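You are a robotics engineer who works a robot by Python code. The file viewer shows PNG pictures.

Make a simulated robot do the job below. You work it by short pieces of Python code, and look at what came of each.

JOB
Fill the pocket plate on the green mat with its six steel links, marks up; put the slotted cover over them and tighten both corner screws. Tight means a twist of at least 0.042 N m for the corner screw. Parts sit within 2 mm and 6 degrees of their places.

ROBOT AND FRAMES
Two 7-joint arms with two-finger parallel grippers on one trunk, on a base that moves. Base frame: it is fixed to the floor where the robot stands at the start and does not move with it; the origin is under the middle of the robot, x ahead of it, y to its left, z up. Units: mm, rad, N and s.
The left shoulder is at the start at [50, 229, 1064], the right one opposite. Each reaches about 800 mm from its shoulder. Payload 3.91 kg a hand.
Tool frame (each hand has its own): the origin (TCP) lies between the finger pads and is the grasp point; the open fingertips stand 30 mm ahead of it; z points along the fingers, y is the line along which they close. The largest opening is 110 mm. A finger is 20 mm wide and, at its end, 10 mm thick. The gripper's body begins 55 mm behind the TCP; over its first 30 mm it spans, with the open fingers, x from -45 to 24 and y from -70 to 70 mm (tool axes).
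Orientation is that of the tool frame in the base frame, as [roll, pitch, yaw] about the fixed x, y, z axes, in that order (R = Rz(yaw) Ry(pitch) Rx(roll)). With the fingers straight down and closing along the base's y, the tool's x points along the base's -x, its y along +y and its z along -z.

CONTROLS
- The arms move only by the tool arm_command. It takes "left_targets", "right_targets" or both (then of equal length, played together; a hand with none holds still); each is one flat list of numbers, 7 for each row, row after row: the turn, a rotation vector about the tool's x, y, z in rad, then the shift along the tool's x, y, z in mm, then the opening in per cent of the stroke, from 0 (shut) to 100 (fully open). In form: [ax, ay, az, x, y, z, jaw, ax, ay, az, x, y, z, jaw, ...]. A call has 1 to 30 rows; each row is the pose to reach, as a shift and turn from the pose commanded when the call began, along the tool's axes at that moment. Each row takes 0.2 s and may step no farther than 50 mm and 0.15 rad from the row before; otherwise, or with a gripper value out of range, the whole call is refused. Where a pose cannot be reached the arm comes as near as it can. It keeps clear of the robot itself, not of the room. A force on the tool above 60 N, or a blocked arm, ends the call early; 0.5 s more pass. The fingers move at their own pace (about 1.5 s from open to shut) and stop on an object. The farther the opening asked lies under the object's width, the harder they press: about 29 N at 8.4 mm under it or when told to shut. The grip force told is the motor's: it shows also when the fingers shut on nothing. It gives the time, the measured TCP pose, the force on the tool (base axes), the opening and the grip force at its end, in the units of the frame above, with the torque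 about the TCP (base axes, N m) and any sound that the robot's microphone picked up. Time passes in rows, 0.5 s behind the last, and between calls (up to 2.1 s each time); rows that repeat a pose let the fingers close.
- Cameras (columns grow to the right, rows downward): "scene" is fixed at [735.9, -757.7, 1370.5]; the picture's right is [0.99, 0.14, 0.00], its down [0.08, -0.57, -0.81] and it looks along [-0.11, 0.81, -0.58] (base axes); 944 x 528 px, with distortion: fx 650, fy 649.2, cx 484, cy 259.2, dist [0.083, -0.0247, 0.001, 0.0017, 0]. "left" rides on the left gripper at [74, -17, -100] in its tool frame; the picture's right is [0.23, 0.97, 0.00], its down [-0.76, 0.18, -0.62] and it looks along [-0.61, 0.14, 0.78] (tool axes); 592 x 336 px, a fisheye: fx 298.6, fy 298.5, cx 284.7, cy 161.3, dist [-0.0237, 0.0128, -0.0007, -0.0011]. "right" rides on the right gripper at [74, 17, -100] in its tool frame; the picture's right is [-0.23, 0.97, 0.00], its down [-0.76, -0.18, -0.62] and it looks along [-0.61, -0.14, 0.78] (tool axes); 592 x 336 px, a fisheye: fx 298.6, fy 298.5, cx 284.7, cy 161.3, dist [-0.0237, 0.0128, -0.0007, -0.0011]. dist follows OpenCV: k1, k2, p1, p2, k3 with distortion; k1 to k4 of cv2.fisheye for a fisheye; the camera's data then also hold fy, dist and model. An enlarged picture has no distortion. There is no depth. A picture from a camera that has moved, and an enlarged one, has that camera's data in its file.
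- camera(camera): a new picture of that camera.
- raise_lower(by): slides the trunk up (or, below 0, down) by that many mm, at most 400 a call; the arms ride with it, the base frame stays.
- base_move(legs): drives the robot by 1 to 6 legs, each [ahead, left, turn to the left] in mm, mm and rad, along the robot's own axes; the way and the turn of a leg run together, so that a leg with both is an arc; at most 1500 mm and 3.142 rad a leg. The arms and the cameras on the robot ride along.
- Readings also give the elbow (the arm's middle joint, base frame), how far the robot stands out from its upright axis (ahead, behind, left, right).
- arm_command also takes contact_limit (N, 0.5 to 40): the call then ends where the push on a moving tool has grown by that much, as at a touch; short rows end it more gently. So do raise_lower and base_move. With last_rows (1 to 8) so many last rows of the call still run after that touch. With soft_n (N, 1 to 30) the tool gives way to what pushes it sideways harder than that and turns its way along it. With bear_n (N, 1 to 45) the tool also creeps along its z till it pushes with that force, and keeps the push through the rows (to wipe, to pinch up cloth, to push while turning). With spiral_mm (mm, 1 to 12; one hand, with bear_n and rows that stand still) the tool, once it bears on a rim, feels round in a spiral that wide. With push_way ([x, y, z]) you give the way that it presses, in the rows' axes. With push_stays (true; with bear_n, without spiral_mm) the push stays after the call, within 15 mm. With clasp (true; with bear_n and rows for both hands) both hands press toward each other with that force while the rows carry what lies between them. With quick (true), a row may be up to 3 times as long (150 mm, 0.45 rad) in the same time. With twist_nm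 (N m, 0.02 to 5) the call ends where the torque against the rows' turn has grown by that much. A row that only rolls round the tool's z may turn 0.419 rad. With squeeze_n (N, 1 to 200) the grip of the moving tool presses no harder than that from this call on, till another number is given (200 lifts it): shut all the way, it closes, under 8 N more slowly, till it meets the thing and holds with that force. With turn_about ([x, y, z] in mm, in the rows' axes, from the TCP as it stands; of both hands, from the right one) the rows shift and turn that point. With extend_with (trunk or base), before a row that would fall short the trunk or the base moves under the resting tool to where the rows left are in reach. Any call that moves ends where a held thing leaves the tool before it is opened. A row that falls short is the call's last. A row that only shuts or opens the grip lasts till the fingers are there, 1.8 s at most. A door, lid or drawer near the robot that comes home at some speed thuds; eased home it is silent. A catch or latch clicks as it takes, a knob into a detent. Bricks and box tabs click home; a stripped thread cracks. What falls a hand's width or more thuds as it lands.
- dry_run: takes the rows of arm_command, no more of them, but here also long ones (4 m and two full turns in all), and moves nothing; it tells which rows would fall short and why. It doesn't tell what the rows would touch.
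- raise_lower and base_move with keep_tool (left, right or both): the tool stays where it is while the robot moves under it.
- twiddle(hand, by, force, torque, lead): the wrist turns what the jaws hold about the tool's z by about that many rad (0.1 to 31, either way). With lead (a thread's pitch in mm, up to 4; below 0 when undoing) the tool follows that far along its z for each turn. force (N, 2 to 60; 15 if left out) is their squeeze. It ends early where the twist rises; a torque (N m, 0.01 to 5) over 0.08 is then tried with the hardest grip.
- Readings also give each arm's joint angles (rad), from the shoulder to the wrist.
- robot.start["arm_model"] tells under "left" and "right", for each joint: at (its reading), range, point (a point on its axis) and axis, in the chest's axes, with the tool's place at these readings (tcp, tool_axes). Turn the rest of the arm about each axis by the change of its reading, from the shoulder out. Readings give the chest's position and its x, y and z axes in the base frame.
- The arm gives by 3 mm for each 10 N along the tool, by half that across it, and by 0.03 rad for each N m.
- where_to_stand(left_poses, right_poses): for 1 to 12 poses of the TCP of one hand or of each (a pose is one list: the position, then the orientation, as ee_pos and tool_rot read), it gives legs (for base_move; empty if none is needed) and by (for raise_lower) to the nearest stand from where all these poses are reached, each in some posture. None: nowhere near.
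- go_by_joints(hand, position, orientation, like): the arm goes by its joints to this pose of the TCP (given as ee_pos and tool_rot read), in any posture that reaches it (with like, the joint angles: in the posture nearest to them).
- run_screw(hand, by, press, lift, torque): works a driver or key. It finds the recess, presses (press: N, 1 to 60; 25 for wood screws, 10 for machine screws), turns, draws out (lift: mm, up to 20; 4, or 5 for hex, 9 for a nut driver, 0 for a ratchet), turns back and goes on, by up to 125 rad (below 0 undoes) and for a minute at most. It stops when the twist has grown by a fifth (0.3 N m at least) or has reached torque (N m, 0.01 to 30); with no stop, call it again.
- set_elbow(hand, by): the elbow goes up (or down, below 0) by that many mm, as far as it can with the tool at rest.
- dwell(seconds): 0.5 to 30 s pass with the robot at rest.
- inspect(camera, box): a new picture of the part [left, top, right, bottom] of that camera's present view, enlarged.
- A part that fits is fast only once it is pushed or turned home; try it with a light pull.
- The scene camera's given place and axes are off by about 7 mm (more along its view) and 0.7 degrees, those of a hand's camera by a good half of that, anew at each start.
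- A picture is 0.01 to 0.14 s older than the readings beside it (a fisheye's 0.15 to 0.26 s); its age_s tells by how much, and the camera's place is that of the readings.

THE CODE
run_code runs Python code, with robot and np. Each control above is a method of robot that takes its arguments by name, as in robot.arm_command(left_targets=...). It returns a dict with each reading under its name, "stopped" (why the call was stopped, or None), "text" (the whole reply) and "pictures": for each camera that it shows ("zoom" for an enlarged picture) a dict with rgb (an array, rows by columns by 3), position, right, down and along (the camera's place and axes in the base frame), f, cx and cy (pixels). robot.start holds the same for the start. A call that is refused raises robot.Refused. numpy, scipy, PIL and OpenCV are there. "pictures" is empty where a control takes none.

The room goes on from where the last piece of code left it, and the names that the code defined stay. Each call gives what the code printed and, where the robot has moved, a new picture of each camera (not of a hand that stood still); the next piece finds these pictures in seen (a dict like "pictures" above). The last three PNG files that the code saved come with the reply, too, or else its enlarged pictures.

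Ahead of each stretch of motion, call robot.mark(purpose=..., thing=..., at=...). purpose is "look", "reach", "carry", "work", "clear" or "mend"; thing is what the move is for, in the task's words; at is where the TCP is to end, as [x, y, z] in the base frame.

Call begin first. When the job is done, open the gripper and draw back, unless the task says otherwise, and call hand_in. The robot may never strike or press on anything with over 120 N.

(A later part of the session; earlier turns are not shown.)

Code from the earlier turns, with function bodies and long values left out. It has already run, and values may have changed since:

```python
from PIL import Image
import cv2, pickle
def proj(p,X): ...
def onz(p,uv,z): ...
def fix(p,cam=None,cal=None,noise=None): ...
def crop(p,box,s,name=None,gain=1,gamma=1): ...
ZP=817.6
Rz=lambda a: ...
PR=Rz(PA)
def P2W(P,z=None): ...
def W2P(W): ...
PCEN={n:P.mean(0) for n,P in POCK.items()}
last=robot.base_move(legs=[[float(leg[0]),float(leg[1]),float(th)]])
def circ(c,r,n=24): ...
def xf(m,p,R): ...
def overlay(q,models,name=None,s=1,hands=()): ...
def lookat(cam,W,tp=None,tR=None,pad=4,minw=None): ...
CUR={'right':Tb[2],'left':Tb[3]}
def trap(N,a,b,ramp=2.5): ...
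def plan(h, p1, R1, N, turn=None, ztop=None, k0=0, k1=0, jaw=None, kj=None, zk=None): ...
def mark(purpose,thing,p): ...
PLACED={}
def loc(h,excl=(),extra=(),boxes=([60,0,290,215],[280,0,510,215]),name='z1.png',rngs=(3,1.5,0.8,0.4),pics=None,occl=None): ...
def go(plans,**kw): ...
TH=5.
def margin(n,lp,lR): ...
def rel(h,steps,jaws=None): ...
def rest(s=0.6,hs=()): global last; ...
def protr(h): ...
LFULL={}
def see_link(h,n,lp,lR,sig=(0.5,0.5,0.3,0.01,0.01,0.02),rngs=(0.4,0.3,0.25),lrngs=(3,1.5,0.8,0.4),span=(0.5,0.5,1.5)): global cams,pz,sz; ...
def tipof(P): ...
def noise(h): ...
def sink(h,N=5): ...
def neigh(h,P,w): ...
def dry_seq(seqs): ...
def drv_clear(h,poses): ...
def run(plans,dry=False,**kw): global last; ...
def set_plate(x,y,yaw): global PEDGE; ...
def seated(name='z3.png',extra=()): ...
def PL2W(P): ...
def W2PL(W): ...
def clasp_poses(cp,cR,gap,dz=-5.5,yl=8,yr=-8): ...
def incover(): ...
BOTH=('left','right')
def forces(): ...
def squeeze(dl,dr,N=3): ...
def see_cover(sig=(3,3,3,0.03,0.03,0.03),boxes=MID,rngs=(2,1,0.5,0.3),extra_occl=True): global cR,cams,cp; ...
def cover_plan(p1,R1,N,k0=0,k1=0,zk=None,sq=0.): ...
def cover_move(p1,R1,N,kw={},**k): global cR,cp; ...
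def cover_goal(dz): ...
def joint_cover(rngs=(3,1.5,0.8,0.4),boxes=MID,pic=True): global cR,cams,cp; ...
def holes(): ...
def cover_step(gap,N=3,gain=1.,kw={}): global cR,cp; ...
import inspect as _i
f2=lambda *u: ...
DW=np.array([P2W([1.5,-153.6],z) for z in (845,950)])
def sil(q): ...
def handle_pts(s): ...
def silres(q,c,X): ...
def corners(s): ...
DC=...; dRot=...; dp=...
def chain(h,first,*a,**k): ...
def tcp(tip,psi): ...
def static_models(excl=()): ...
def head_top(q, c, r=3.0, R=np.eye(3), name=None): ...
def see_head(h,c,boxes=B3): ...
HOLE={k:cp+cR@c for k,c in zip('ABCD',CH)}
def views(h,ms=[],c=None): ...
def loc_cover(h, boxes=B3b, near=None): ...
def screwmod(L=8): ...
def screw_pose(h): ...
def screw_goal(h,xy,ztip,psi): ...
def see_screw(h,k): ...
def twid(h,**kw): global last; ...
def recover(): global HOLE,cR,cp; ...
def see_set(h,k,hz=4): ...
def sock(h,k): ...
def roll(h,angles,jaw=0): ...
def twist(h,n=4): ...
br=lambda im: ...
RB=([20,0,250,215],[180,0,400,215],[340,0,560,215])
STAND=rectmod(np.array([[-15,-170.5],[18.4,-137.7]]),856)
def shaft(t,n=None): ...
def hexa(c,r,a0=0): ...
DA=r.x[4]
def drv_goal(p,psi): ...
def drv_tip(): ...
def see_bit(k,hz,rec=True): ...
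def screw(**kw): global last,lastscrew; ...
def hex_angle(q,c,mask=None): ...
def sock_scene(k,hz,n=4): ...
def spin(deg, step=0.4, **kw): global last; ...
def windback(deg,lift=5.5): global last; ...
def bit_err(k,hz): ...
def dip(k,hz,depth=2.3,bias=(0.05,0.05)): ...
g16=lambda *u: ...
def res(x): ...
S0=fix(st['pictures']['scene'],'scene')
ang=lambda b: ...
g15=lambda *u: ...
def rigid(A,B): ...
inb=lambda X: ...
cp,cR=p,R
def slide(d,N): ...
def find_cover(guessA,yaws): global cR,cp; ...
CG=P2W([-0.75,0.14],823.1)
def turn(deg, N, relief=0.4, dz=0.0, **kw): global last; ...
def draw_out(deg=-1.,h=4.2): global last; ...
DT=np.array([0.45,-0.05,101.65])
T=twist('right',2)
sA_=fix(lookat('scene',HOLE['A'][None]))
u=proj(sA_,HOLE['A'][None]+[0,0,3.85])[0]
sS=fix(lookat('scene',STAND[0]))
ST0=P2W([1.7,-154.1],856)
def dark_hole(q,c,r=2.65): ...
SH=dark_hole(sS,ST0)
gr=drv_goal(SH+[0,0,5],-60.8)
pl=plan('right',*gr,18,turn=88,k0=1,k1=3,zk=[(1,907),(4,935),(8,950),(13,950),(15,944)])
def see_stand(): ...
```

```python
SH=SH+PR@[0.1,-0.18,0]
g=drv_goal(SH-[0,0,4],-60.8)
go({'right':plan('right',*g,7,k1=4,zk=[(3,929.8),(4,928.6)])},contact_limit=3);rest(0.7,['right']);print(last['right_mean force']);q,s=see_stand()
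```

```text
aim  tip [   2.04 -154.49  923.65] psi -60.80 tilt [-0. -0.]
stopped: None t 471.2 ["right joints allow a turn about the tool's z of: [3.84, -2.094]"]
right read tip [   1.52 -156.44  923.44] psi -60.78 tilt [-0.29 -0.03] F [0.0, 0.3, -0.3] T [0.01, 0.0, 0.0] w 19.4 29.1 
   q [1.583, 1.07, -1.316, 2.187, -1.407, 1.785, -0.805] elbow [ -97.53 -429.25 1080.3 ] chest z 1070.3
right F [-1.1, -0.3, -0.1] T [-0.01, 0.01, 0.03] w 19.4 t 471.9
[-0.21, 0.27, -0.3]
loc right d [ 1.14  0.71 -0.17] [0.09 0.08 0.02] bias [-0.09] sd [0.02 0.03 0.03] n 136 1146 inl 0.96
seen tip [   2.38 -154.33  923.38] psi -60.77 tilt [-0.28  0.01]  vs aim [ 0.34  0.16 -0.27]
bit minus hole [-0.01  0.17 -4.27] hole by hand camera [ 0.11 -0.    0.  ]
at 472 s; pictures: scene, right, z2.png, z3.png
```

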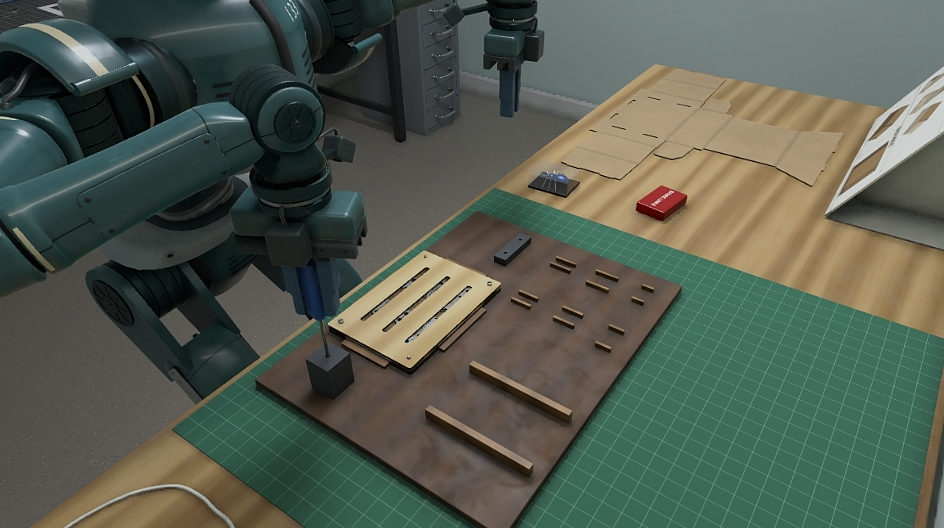

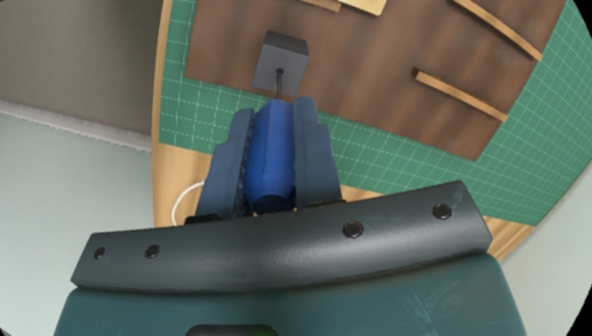

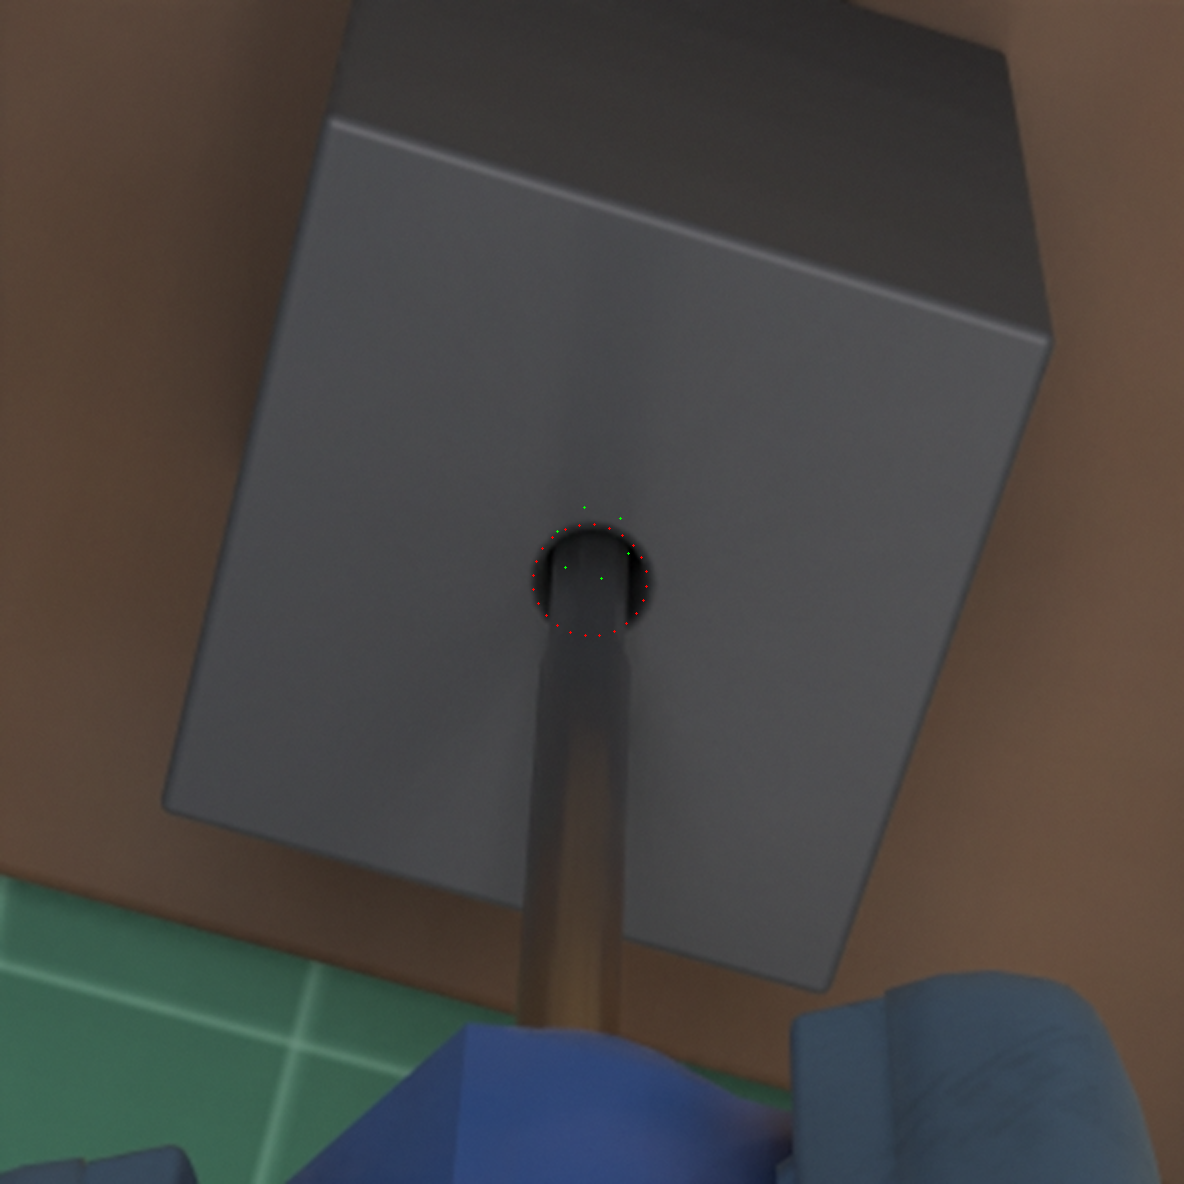

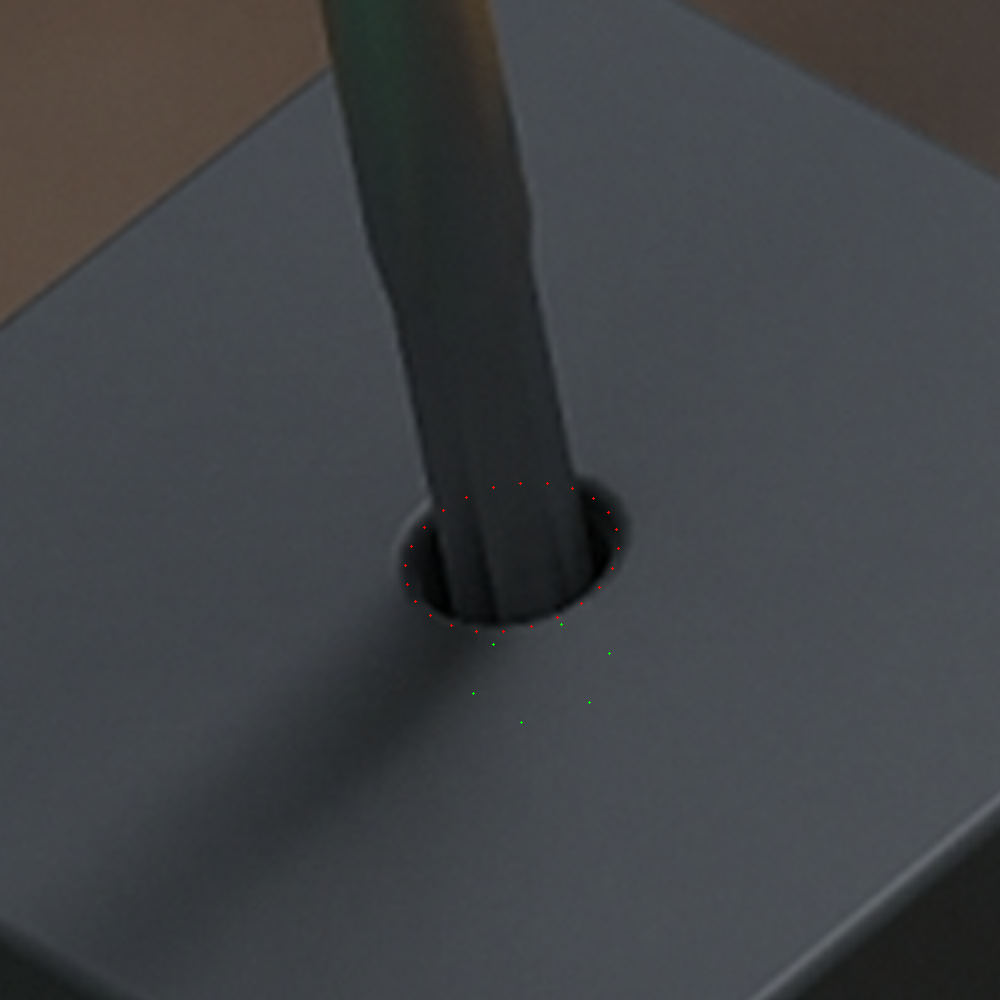

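```python
dz=883.4-tipof(CUR['right'])[2]
go({'right':rel('right',[[0,-0.1,dz*k] for k in trap(13,0,13,4.)])},contact_limit=5);rest(0.7,['right']);print(last['right_mean force'])
loc('right',boxes=RB,name=None)
```

```text
aim  tip [   2.38 -154.43  883.4 ] psi -60.77 tilt [-0.28  0.01]
stopped: None t 474.8 ["right joints allow a turn about the tool's z of: [3.84, -2.094]"]
right read tip [   1.02 -154.94  884.59] psi -60.66 tilt [-0.26 -0.08] F [-0.8, 0.3, 0.0] T [0.02, 0.01, -0.02] w 19.4 28.8 
   q [1.534, 1.089, -1.4, 2.215, -1.499, 1.693, -0.812] elbow [ -99.8 -432.8 1070.3] chest z 1069.8
right F [-0.7, -0.7, -1.7] T [0.04, -0.03, -0.04] w 19.4 t 475.5
[-0.14, 0.34, -0.4]
loc right d [0.34 0.4  0.54] [-0.04 -0.13  0.01] bias [-0.08] sd [0.02 0.03 0.03] n 141 836 inl 0.94
seen tip [   1.9  -154.16  884.59] psi -60.76 tilt [-0.13 -0.01]  vs aim [-0.48  0.27  1.19]
at 476 s; pictures: scene, right, 1063_zoom.png, 1064_zoom.png, 1065_zoom.png
```

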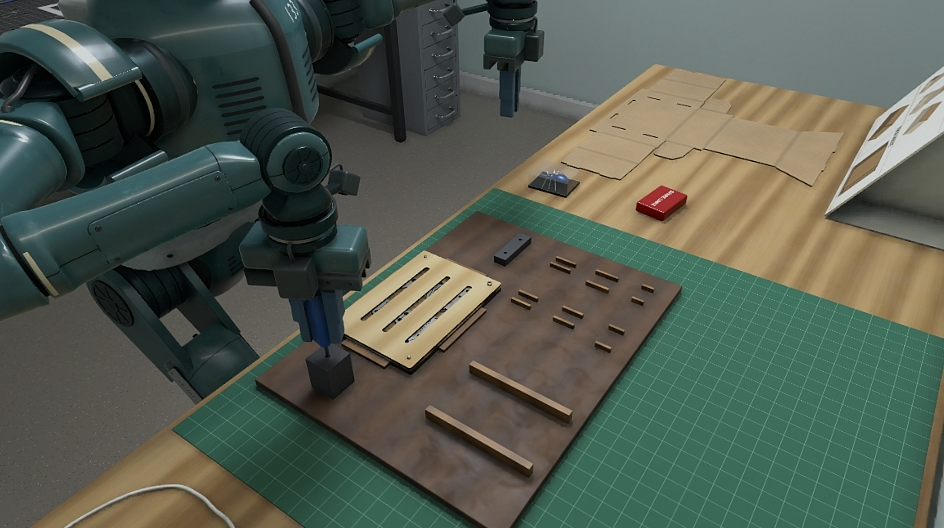

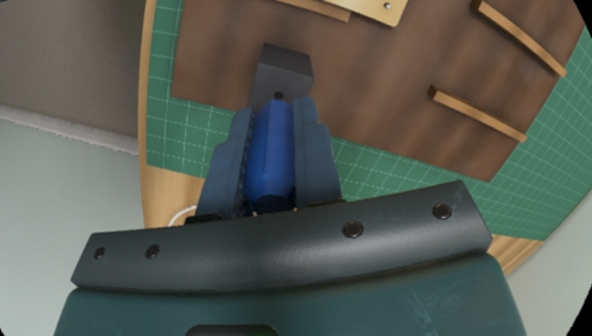

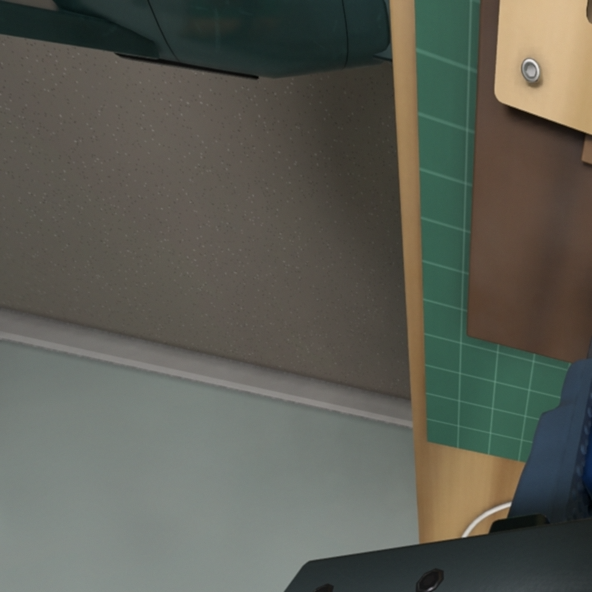

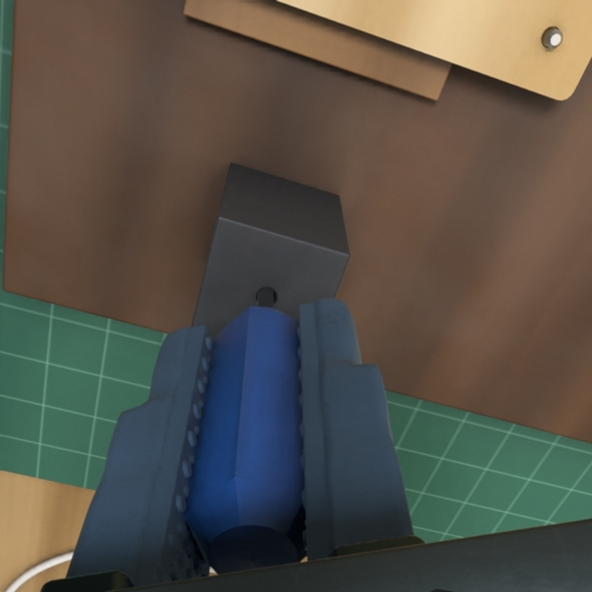

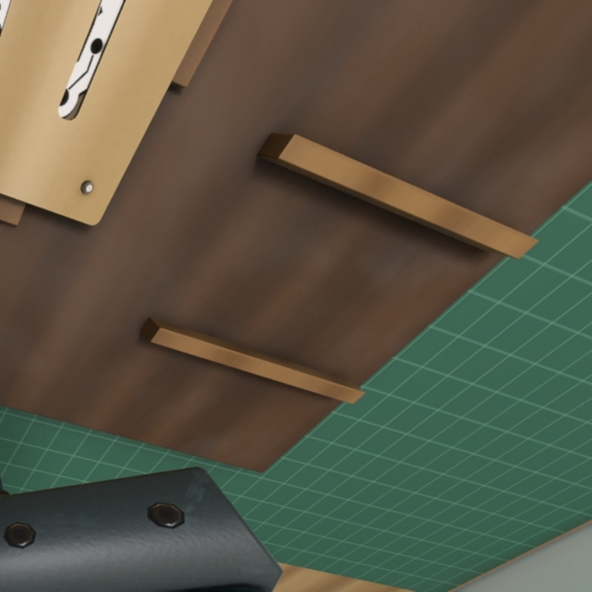

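```python
run({'right':rel('right',[[0,0,-0.7],[0,0,-1.3]])})
g=tcp(P2W([-10,-250],1020),-60.8);mark('clear','screwdriver',g[0])
run({'right':rel('right',[[0,0,0]],[42])});assert last['right_grip_width']>38
r0=rel('right',[[0,0,z] for z in(4,14,30,50,70,88)])
go({'right':chain('right',r0,*g,8,zk=[(1,986),(3,1006)])});rest(1.0,BOTH)
sC=recover();print('cover off its first place',(cp-CG)@PR)
overlay(sC,[],'z1.png',1.6)
X=handle_pts([DC[0],7,7,DC[1],8,70])@dRot.T+dp;overlay(fix(lookat('scene',DW,pad=16)),[(X,X)],'z2.png',1)
print(type(PLACED),list(PLACED)[:7] if not isinstance(PLACED,dict) else {k:type(v) for k,v in PLACED.items()})
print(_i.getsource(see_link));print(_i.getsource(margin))
```

```text
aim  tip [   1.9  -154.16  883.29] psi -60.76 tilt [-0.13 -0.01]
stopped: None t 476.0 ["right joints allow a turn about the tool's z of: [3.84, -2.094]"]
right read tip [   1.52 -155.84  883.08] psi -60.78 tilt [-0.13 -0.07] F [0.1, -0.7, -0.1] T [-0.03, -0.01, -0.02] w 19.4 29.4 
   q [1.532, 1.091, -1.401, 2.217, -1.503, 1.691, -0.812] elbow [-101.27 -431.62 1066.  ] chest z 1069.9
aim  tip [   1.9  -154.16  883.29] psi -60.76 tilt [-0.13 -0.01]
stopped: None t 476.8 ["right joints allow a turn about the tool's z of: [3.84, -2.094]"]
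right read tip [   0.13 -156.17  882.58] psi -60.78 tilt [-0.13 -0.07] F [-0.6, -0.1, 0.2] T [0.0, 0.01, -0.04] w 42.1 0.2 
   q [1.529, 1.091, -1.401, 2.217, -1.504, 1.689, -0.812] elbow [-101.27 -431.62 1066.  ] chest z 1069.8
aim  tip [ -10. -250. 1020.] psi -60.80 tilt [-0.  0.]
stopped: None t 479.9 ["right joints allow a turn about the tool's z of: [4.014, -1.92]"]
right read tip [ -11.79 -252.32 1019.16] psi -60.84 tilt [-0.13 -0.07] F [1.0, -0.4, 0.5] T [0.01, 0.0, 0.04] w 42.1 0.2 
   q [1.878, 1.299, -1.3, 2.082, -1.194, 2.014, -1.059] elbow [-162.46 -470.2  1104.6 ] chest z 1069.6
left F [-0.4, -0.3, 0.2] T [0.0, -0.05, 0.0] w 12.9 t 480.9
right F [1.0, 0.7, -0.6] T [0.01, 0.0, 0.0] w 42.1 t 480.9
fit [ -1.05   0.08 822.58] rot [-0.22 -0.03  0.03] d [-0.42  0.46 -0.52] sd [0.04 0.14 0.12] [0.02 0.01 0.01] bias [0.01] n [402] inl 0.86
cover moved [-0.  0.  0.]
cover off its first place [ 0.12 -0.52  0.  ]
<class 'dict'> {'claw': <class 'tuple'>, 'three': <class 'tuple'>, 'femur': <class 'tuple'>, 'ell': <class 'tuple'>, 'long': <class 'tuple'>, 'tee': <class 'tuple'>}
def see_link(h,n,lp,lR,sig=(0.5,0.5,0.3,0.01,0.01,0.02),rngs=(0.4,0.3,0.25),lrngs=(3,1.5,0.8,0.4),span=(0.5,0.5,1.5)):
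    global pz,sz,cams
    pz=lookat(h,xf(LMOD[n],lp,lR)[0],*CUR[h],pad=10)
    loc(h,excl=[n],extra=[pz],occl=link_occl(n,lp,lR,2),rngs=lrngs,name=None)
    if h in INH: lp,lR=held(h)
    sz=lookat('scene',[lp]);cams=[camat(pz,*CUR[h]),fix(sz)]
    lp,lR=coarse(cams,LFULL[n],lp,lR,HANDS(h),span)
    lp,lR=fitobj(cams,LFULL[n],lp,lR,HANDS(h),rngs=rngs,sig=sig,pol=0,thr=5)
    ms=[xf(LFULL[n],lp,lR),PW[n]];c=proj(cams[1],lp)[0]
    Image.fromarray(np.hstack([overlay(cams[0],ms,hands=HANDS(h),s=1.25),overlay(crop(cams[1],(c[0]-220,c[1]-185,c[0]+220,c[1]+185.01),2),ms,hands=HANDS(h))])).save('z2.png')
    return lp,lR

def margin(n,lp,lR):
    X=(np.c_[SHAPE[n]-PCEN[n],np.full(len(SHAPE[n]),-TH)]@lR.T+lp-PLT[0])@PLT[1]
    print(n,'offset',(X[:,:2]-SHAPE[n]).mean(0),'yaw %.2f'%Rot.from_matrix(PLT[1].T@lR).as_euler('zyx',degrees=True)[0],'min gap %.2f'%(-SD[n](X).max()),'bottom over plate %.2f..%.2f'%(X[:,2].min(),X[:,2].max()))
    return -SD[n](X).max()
at 481 s; pictures: scene, right, z1.png, z2.png
```

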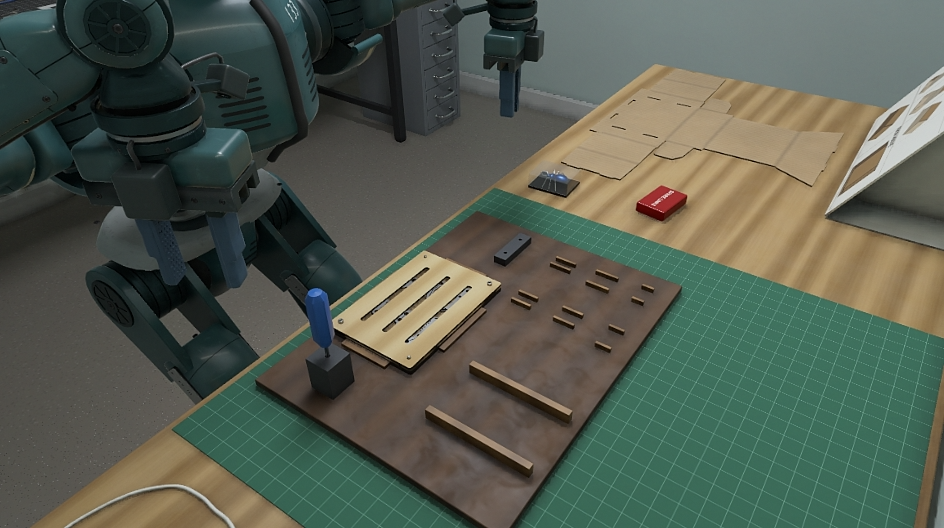

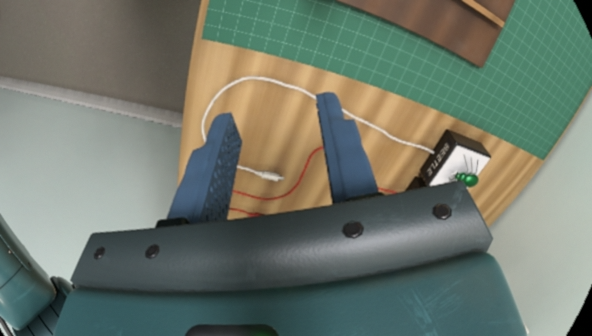

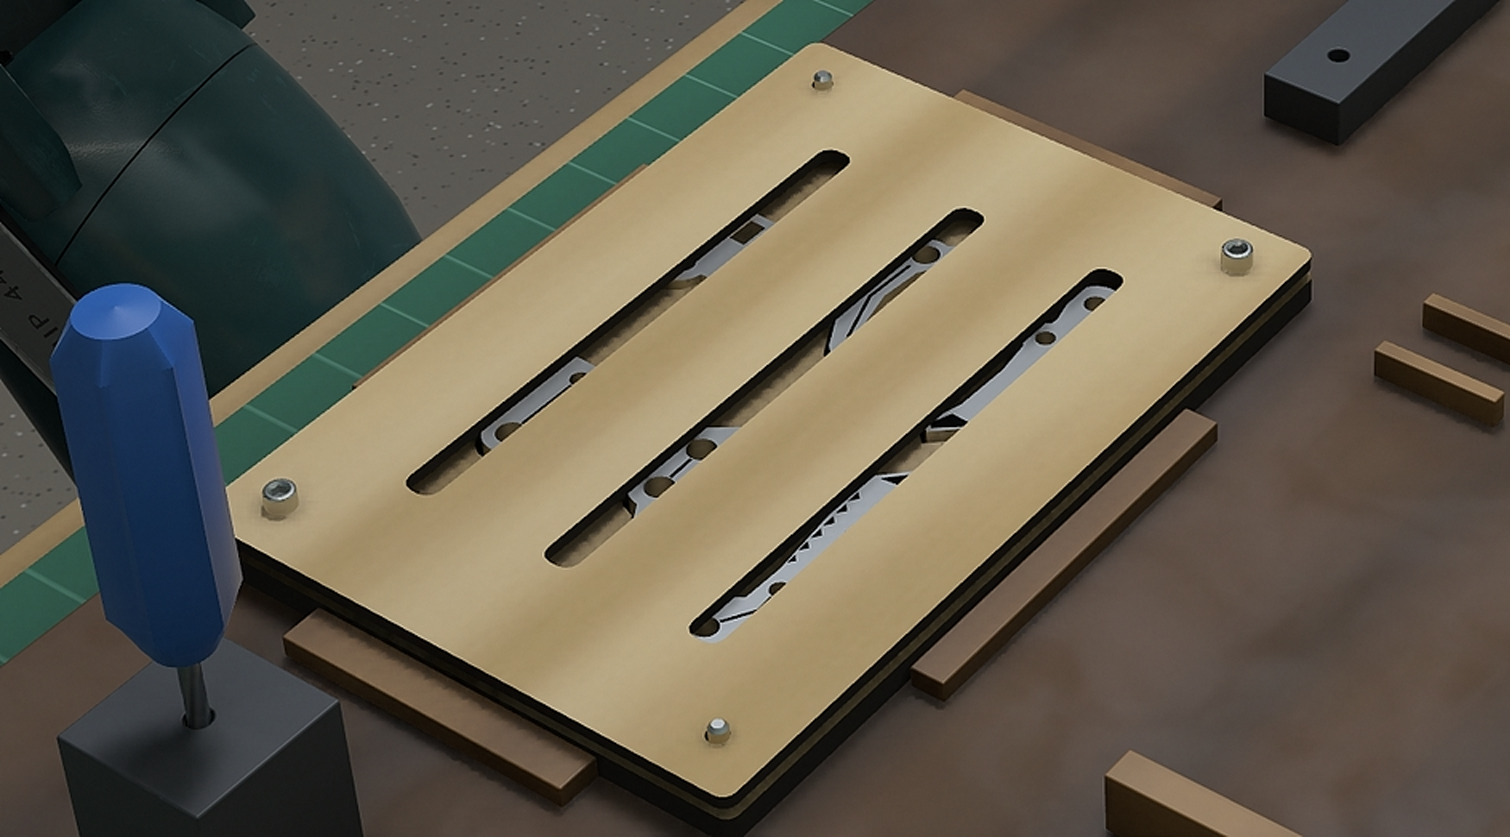

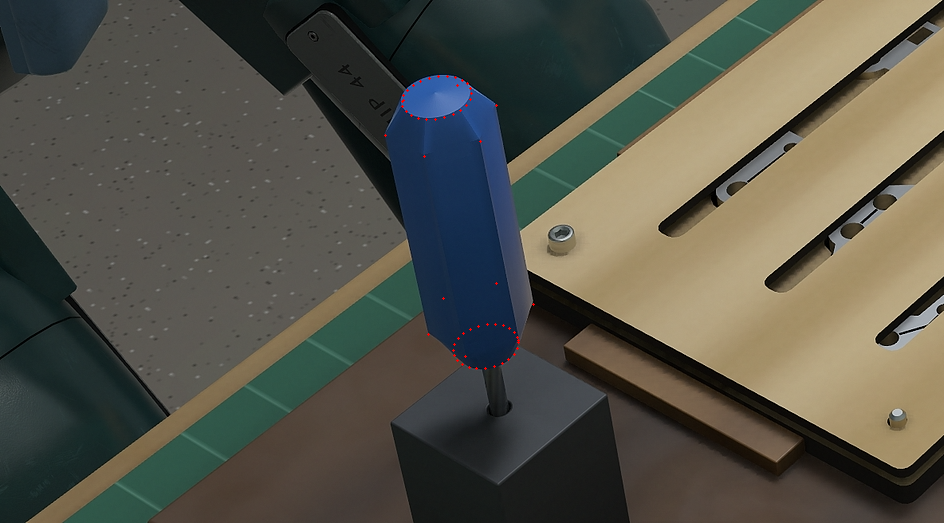

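```python
Rp=PR@Rz(np.radians(-0.22));pp=np.r_[(cp-Rp@[-0.75,0.14,0])[:2],ZP]
ms=[xf(LFULL[n],pp+Rp@np.r_[PCEN[n],TH-3.0],Rp) for n in PLACED]
ims=[]
for n,m in zip(PLACED,ms):
    c=m[0].mean(0);s=fix(lookat('scene',c[None]));u=proj(s,c[None])[0];ims.append(overlay(crop(s,[u[0]-190,u[1]-150,u[0]+190.01,u[1]+150.01],1.6),[(m[0][::2],m[1][::2])]))
Image.fromarray(np.vstack([np.hstack(ims[:3]),np.hstack(ims[3:])])).save('z1.png')
S2=fix(robot.camera(camera='scene')['pictures']['scene'],'scene')
Image.fromarray(cv2.resize(np.clip(abs(S2['rgb'].astype(int)-S0['rgb'])*3,0,255).astype(np.uint8),None,fx=1.5,fy=1.5)).save('z2.png')
def red(S):
    im=S['rgb'].astype(float);m=(im[...,0]>2.2*im[...,1]+8);m[:170]=0;m[240:]=0;m[:,:600]=0;m[:,710:]=0;y,x=np.nonzero(m);return W2P(onz(S,np.array([x.mean(),y.mean()]),811))[0]
print(red(S0),red(S2),np.linalg.norm(red(S0)-red(S2)))
```

```text
[135.82 388.2  811.  ] [155.1  422.45 811.  ] 39.30615955848375
at 481 s; pictures: z1.png, z2.png
```

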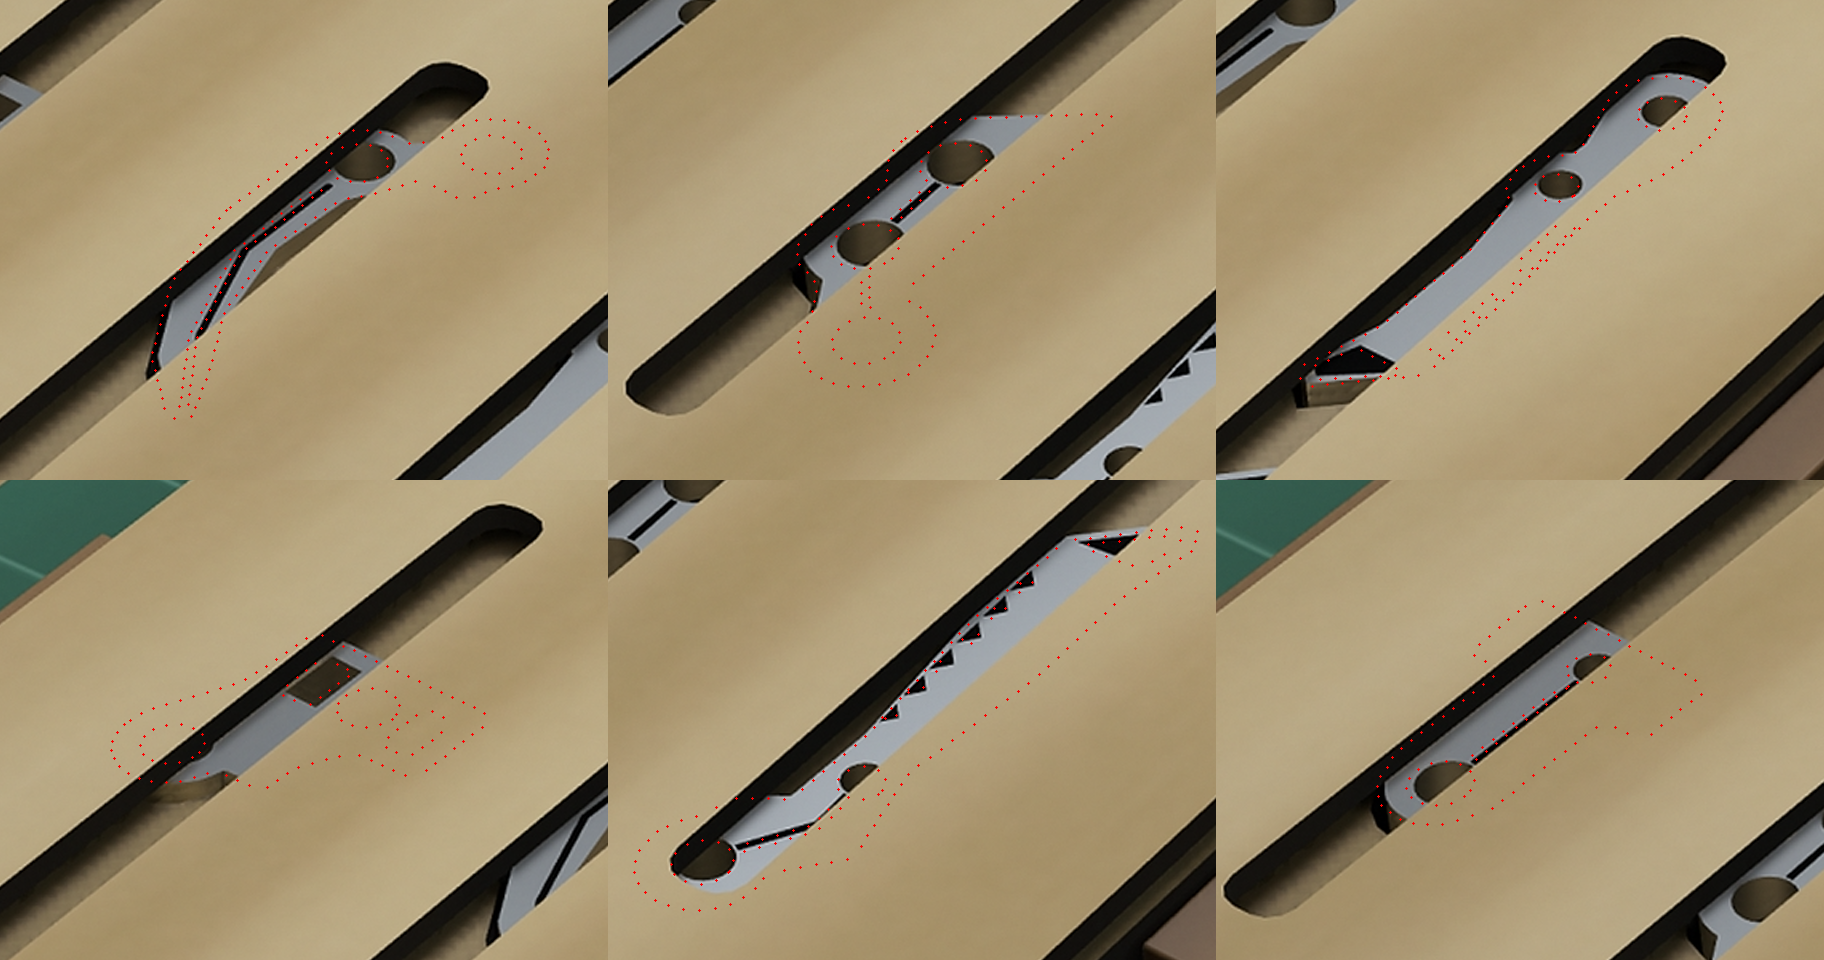

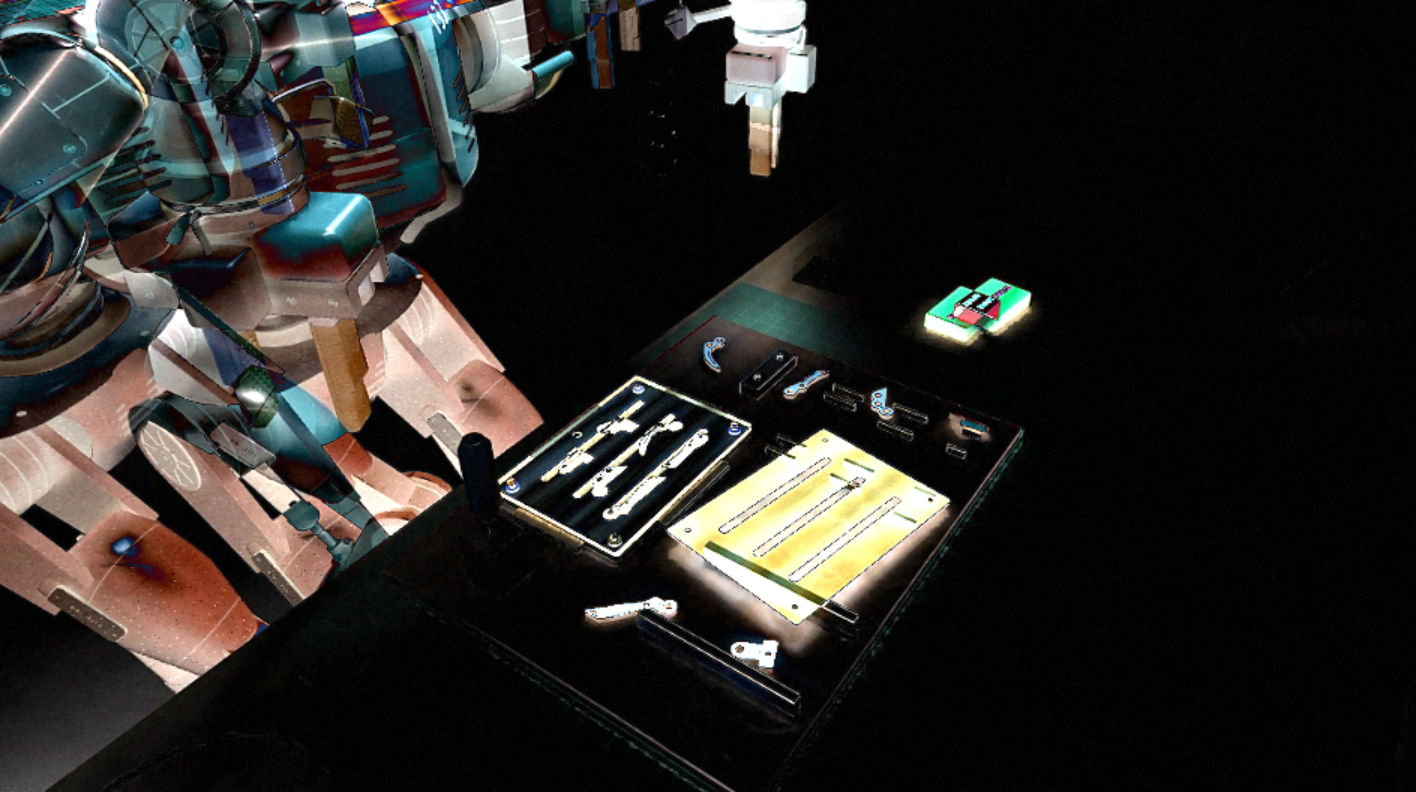

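Request:
hand_in()

```text
Handed in.
```

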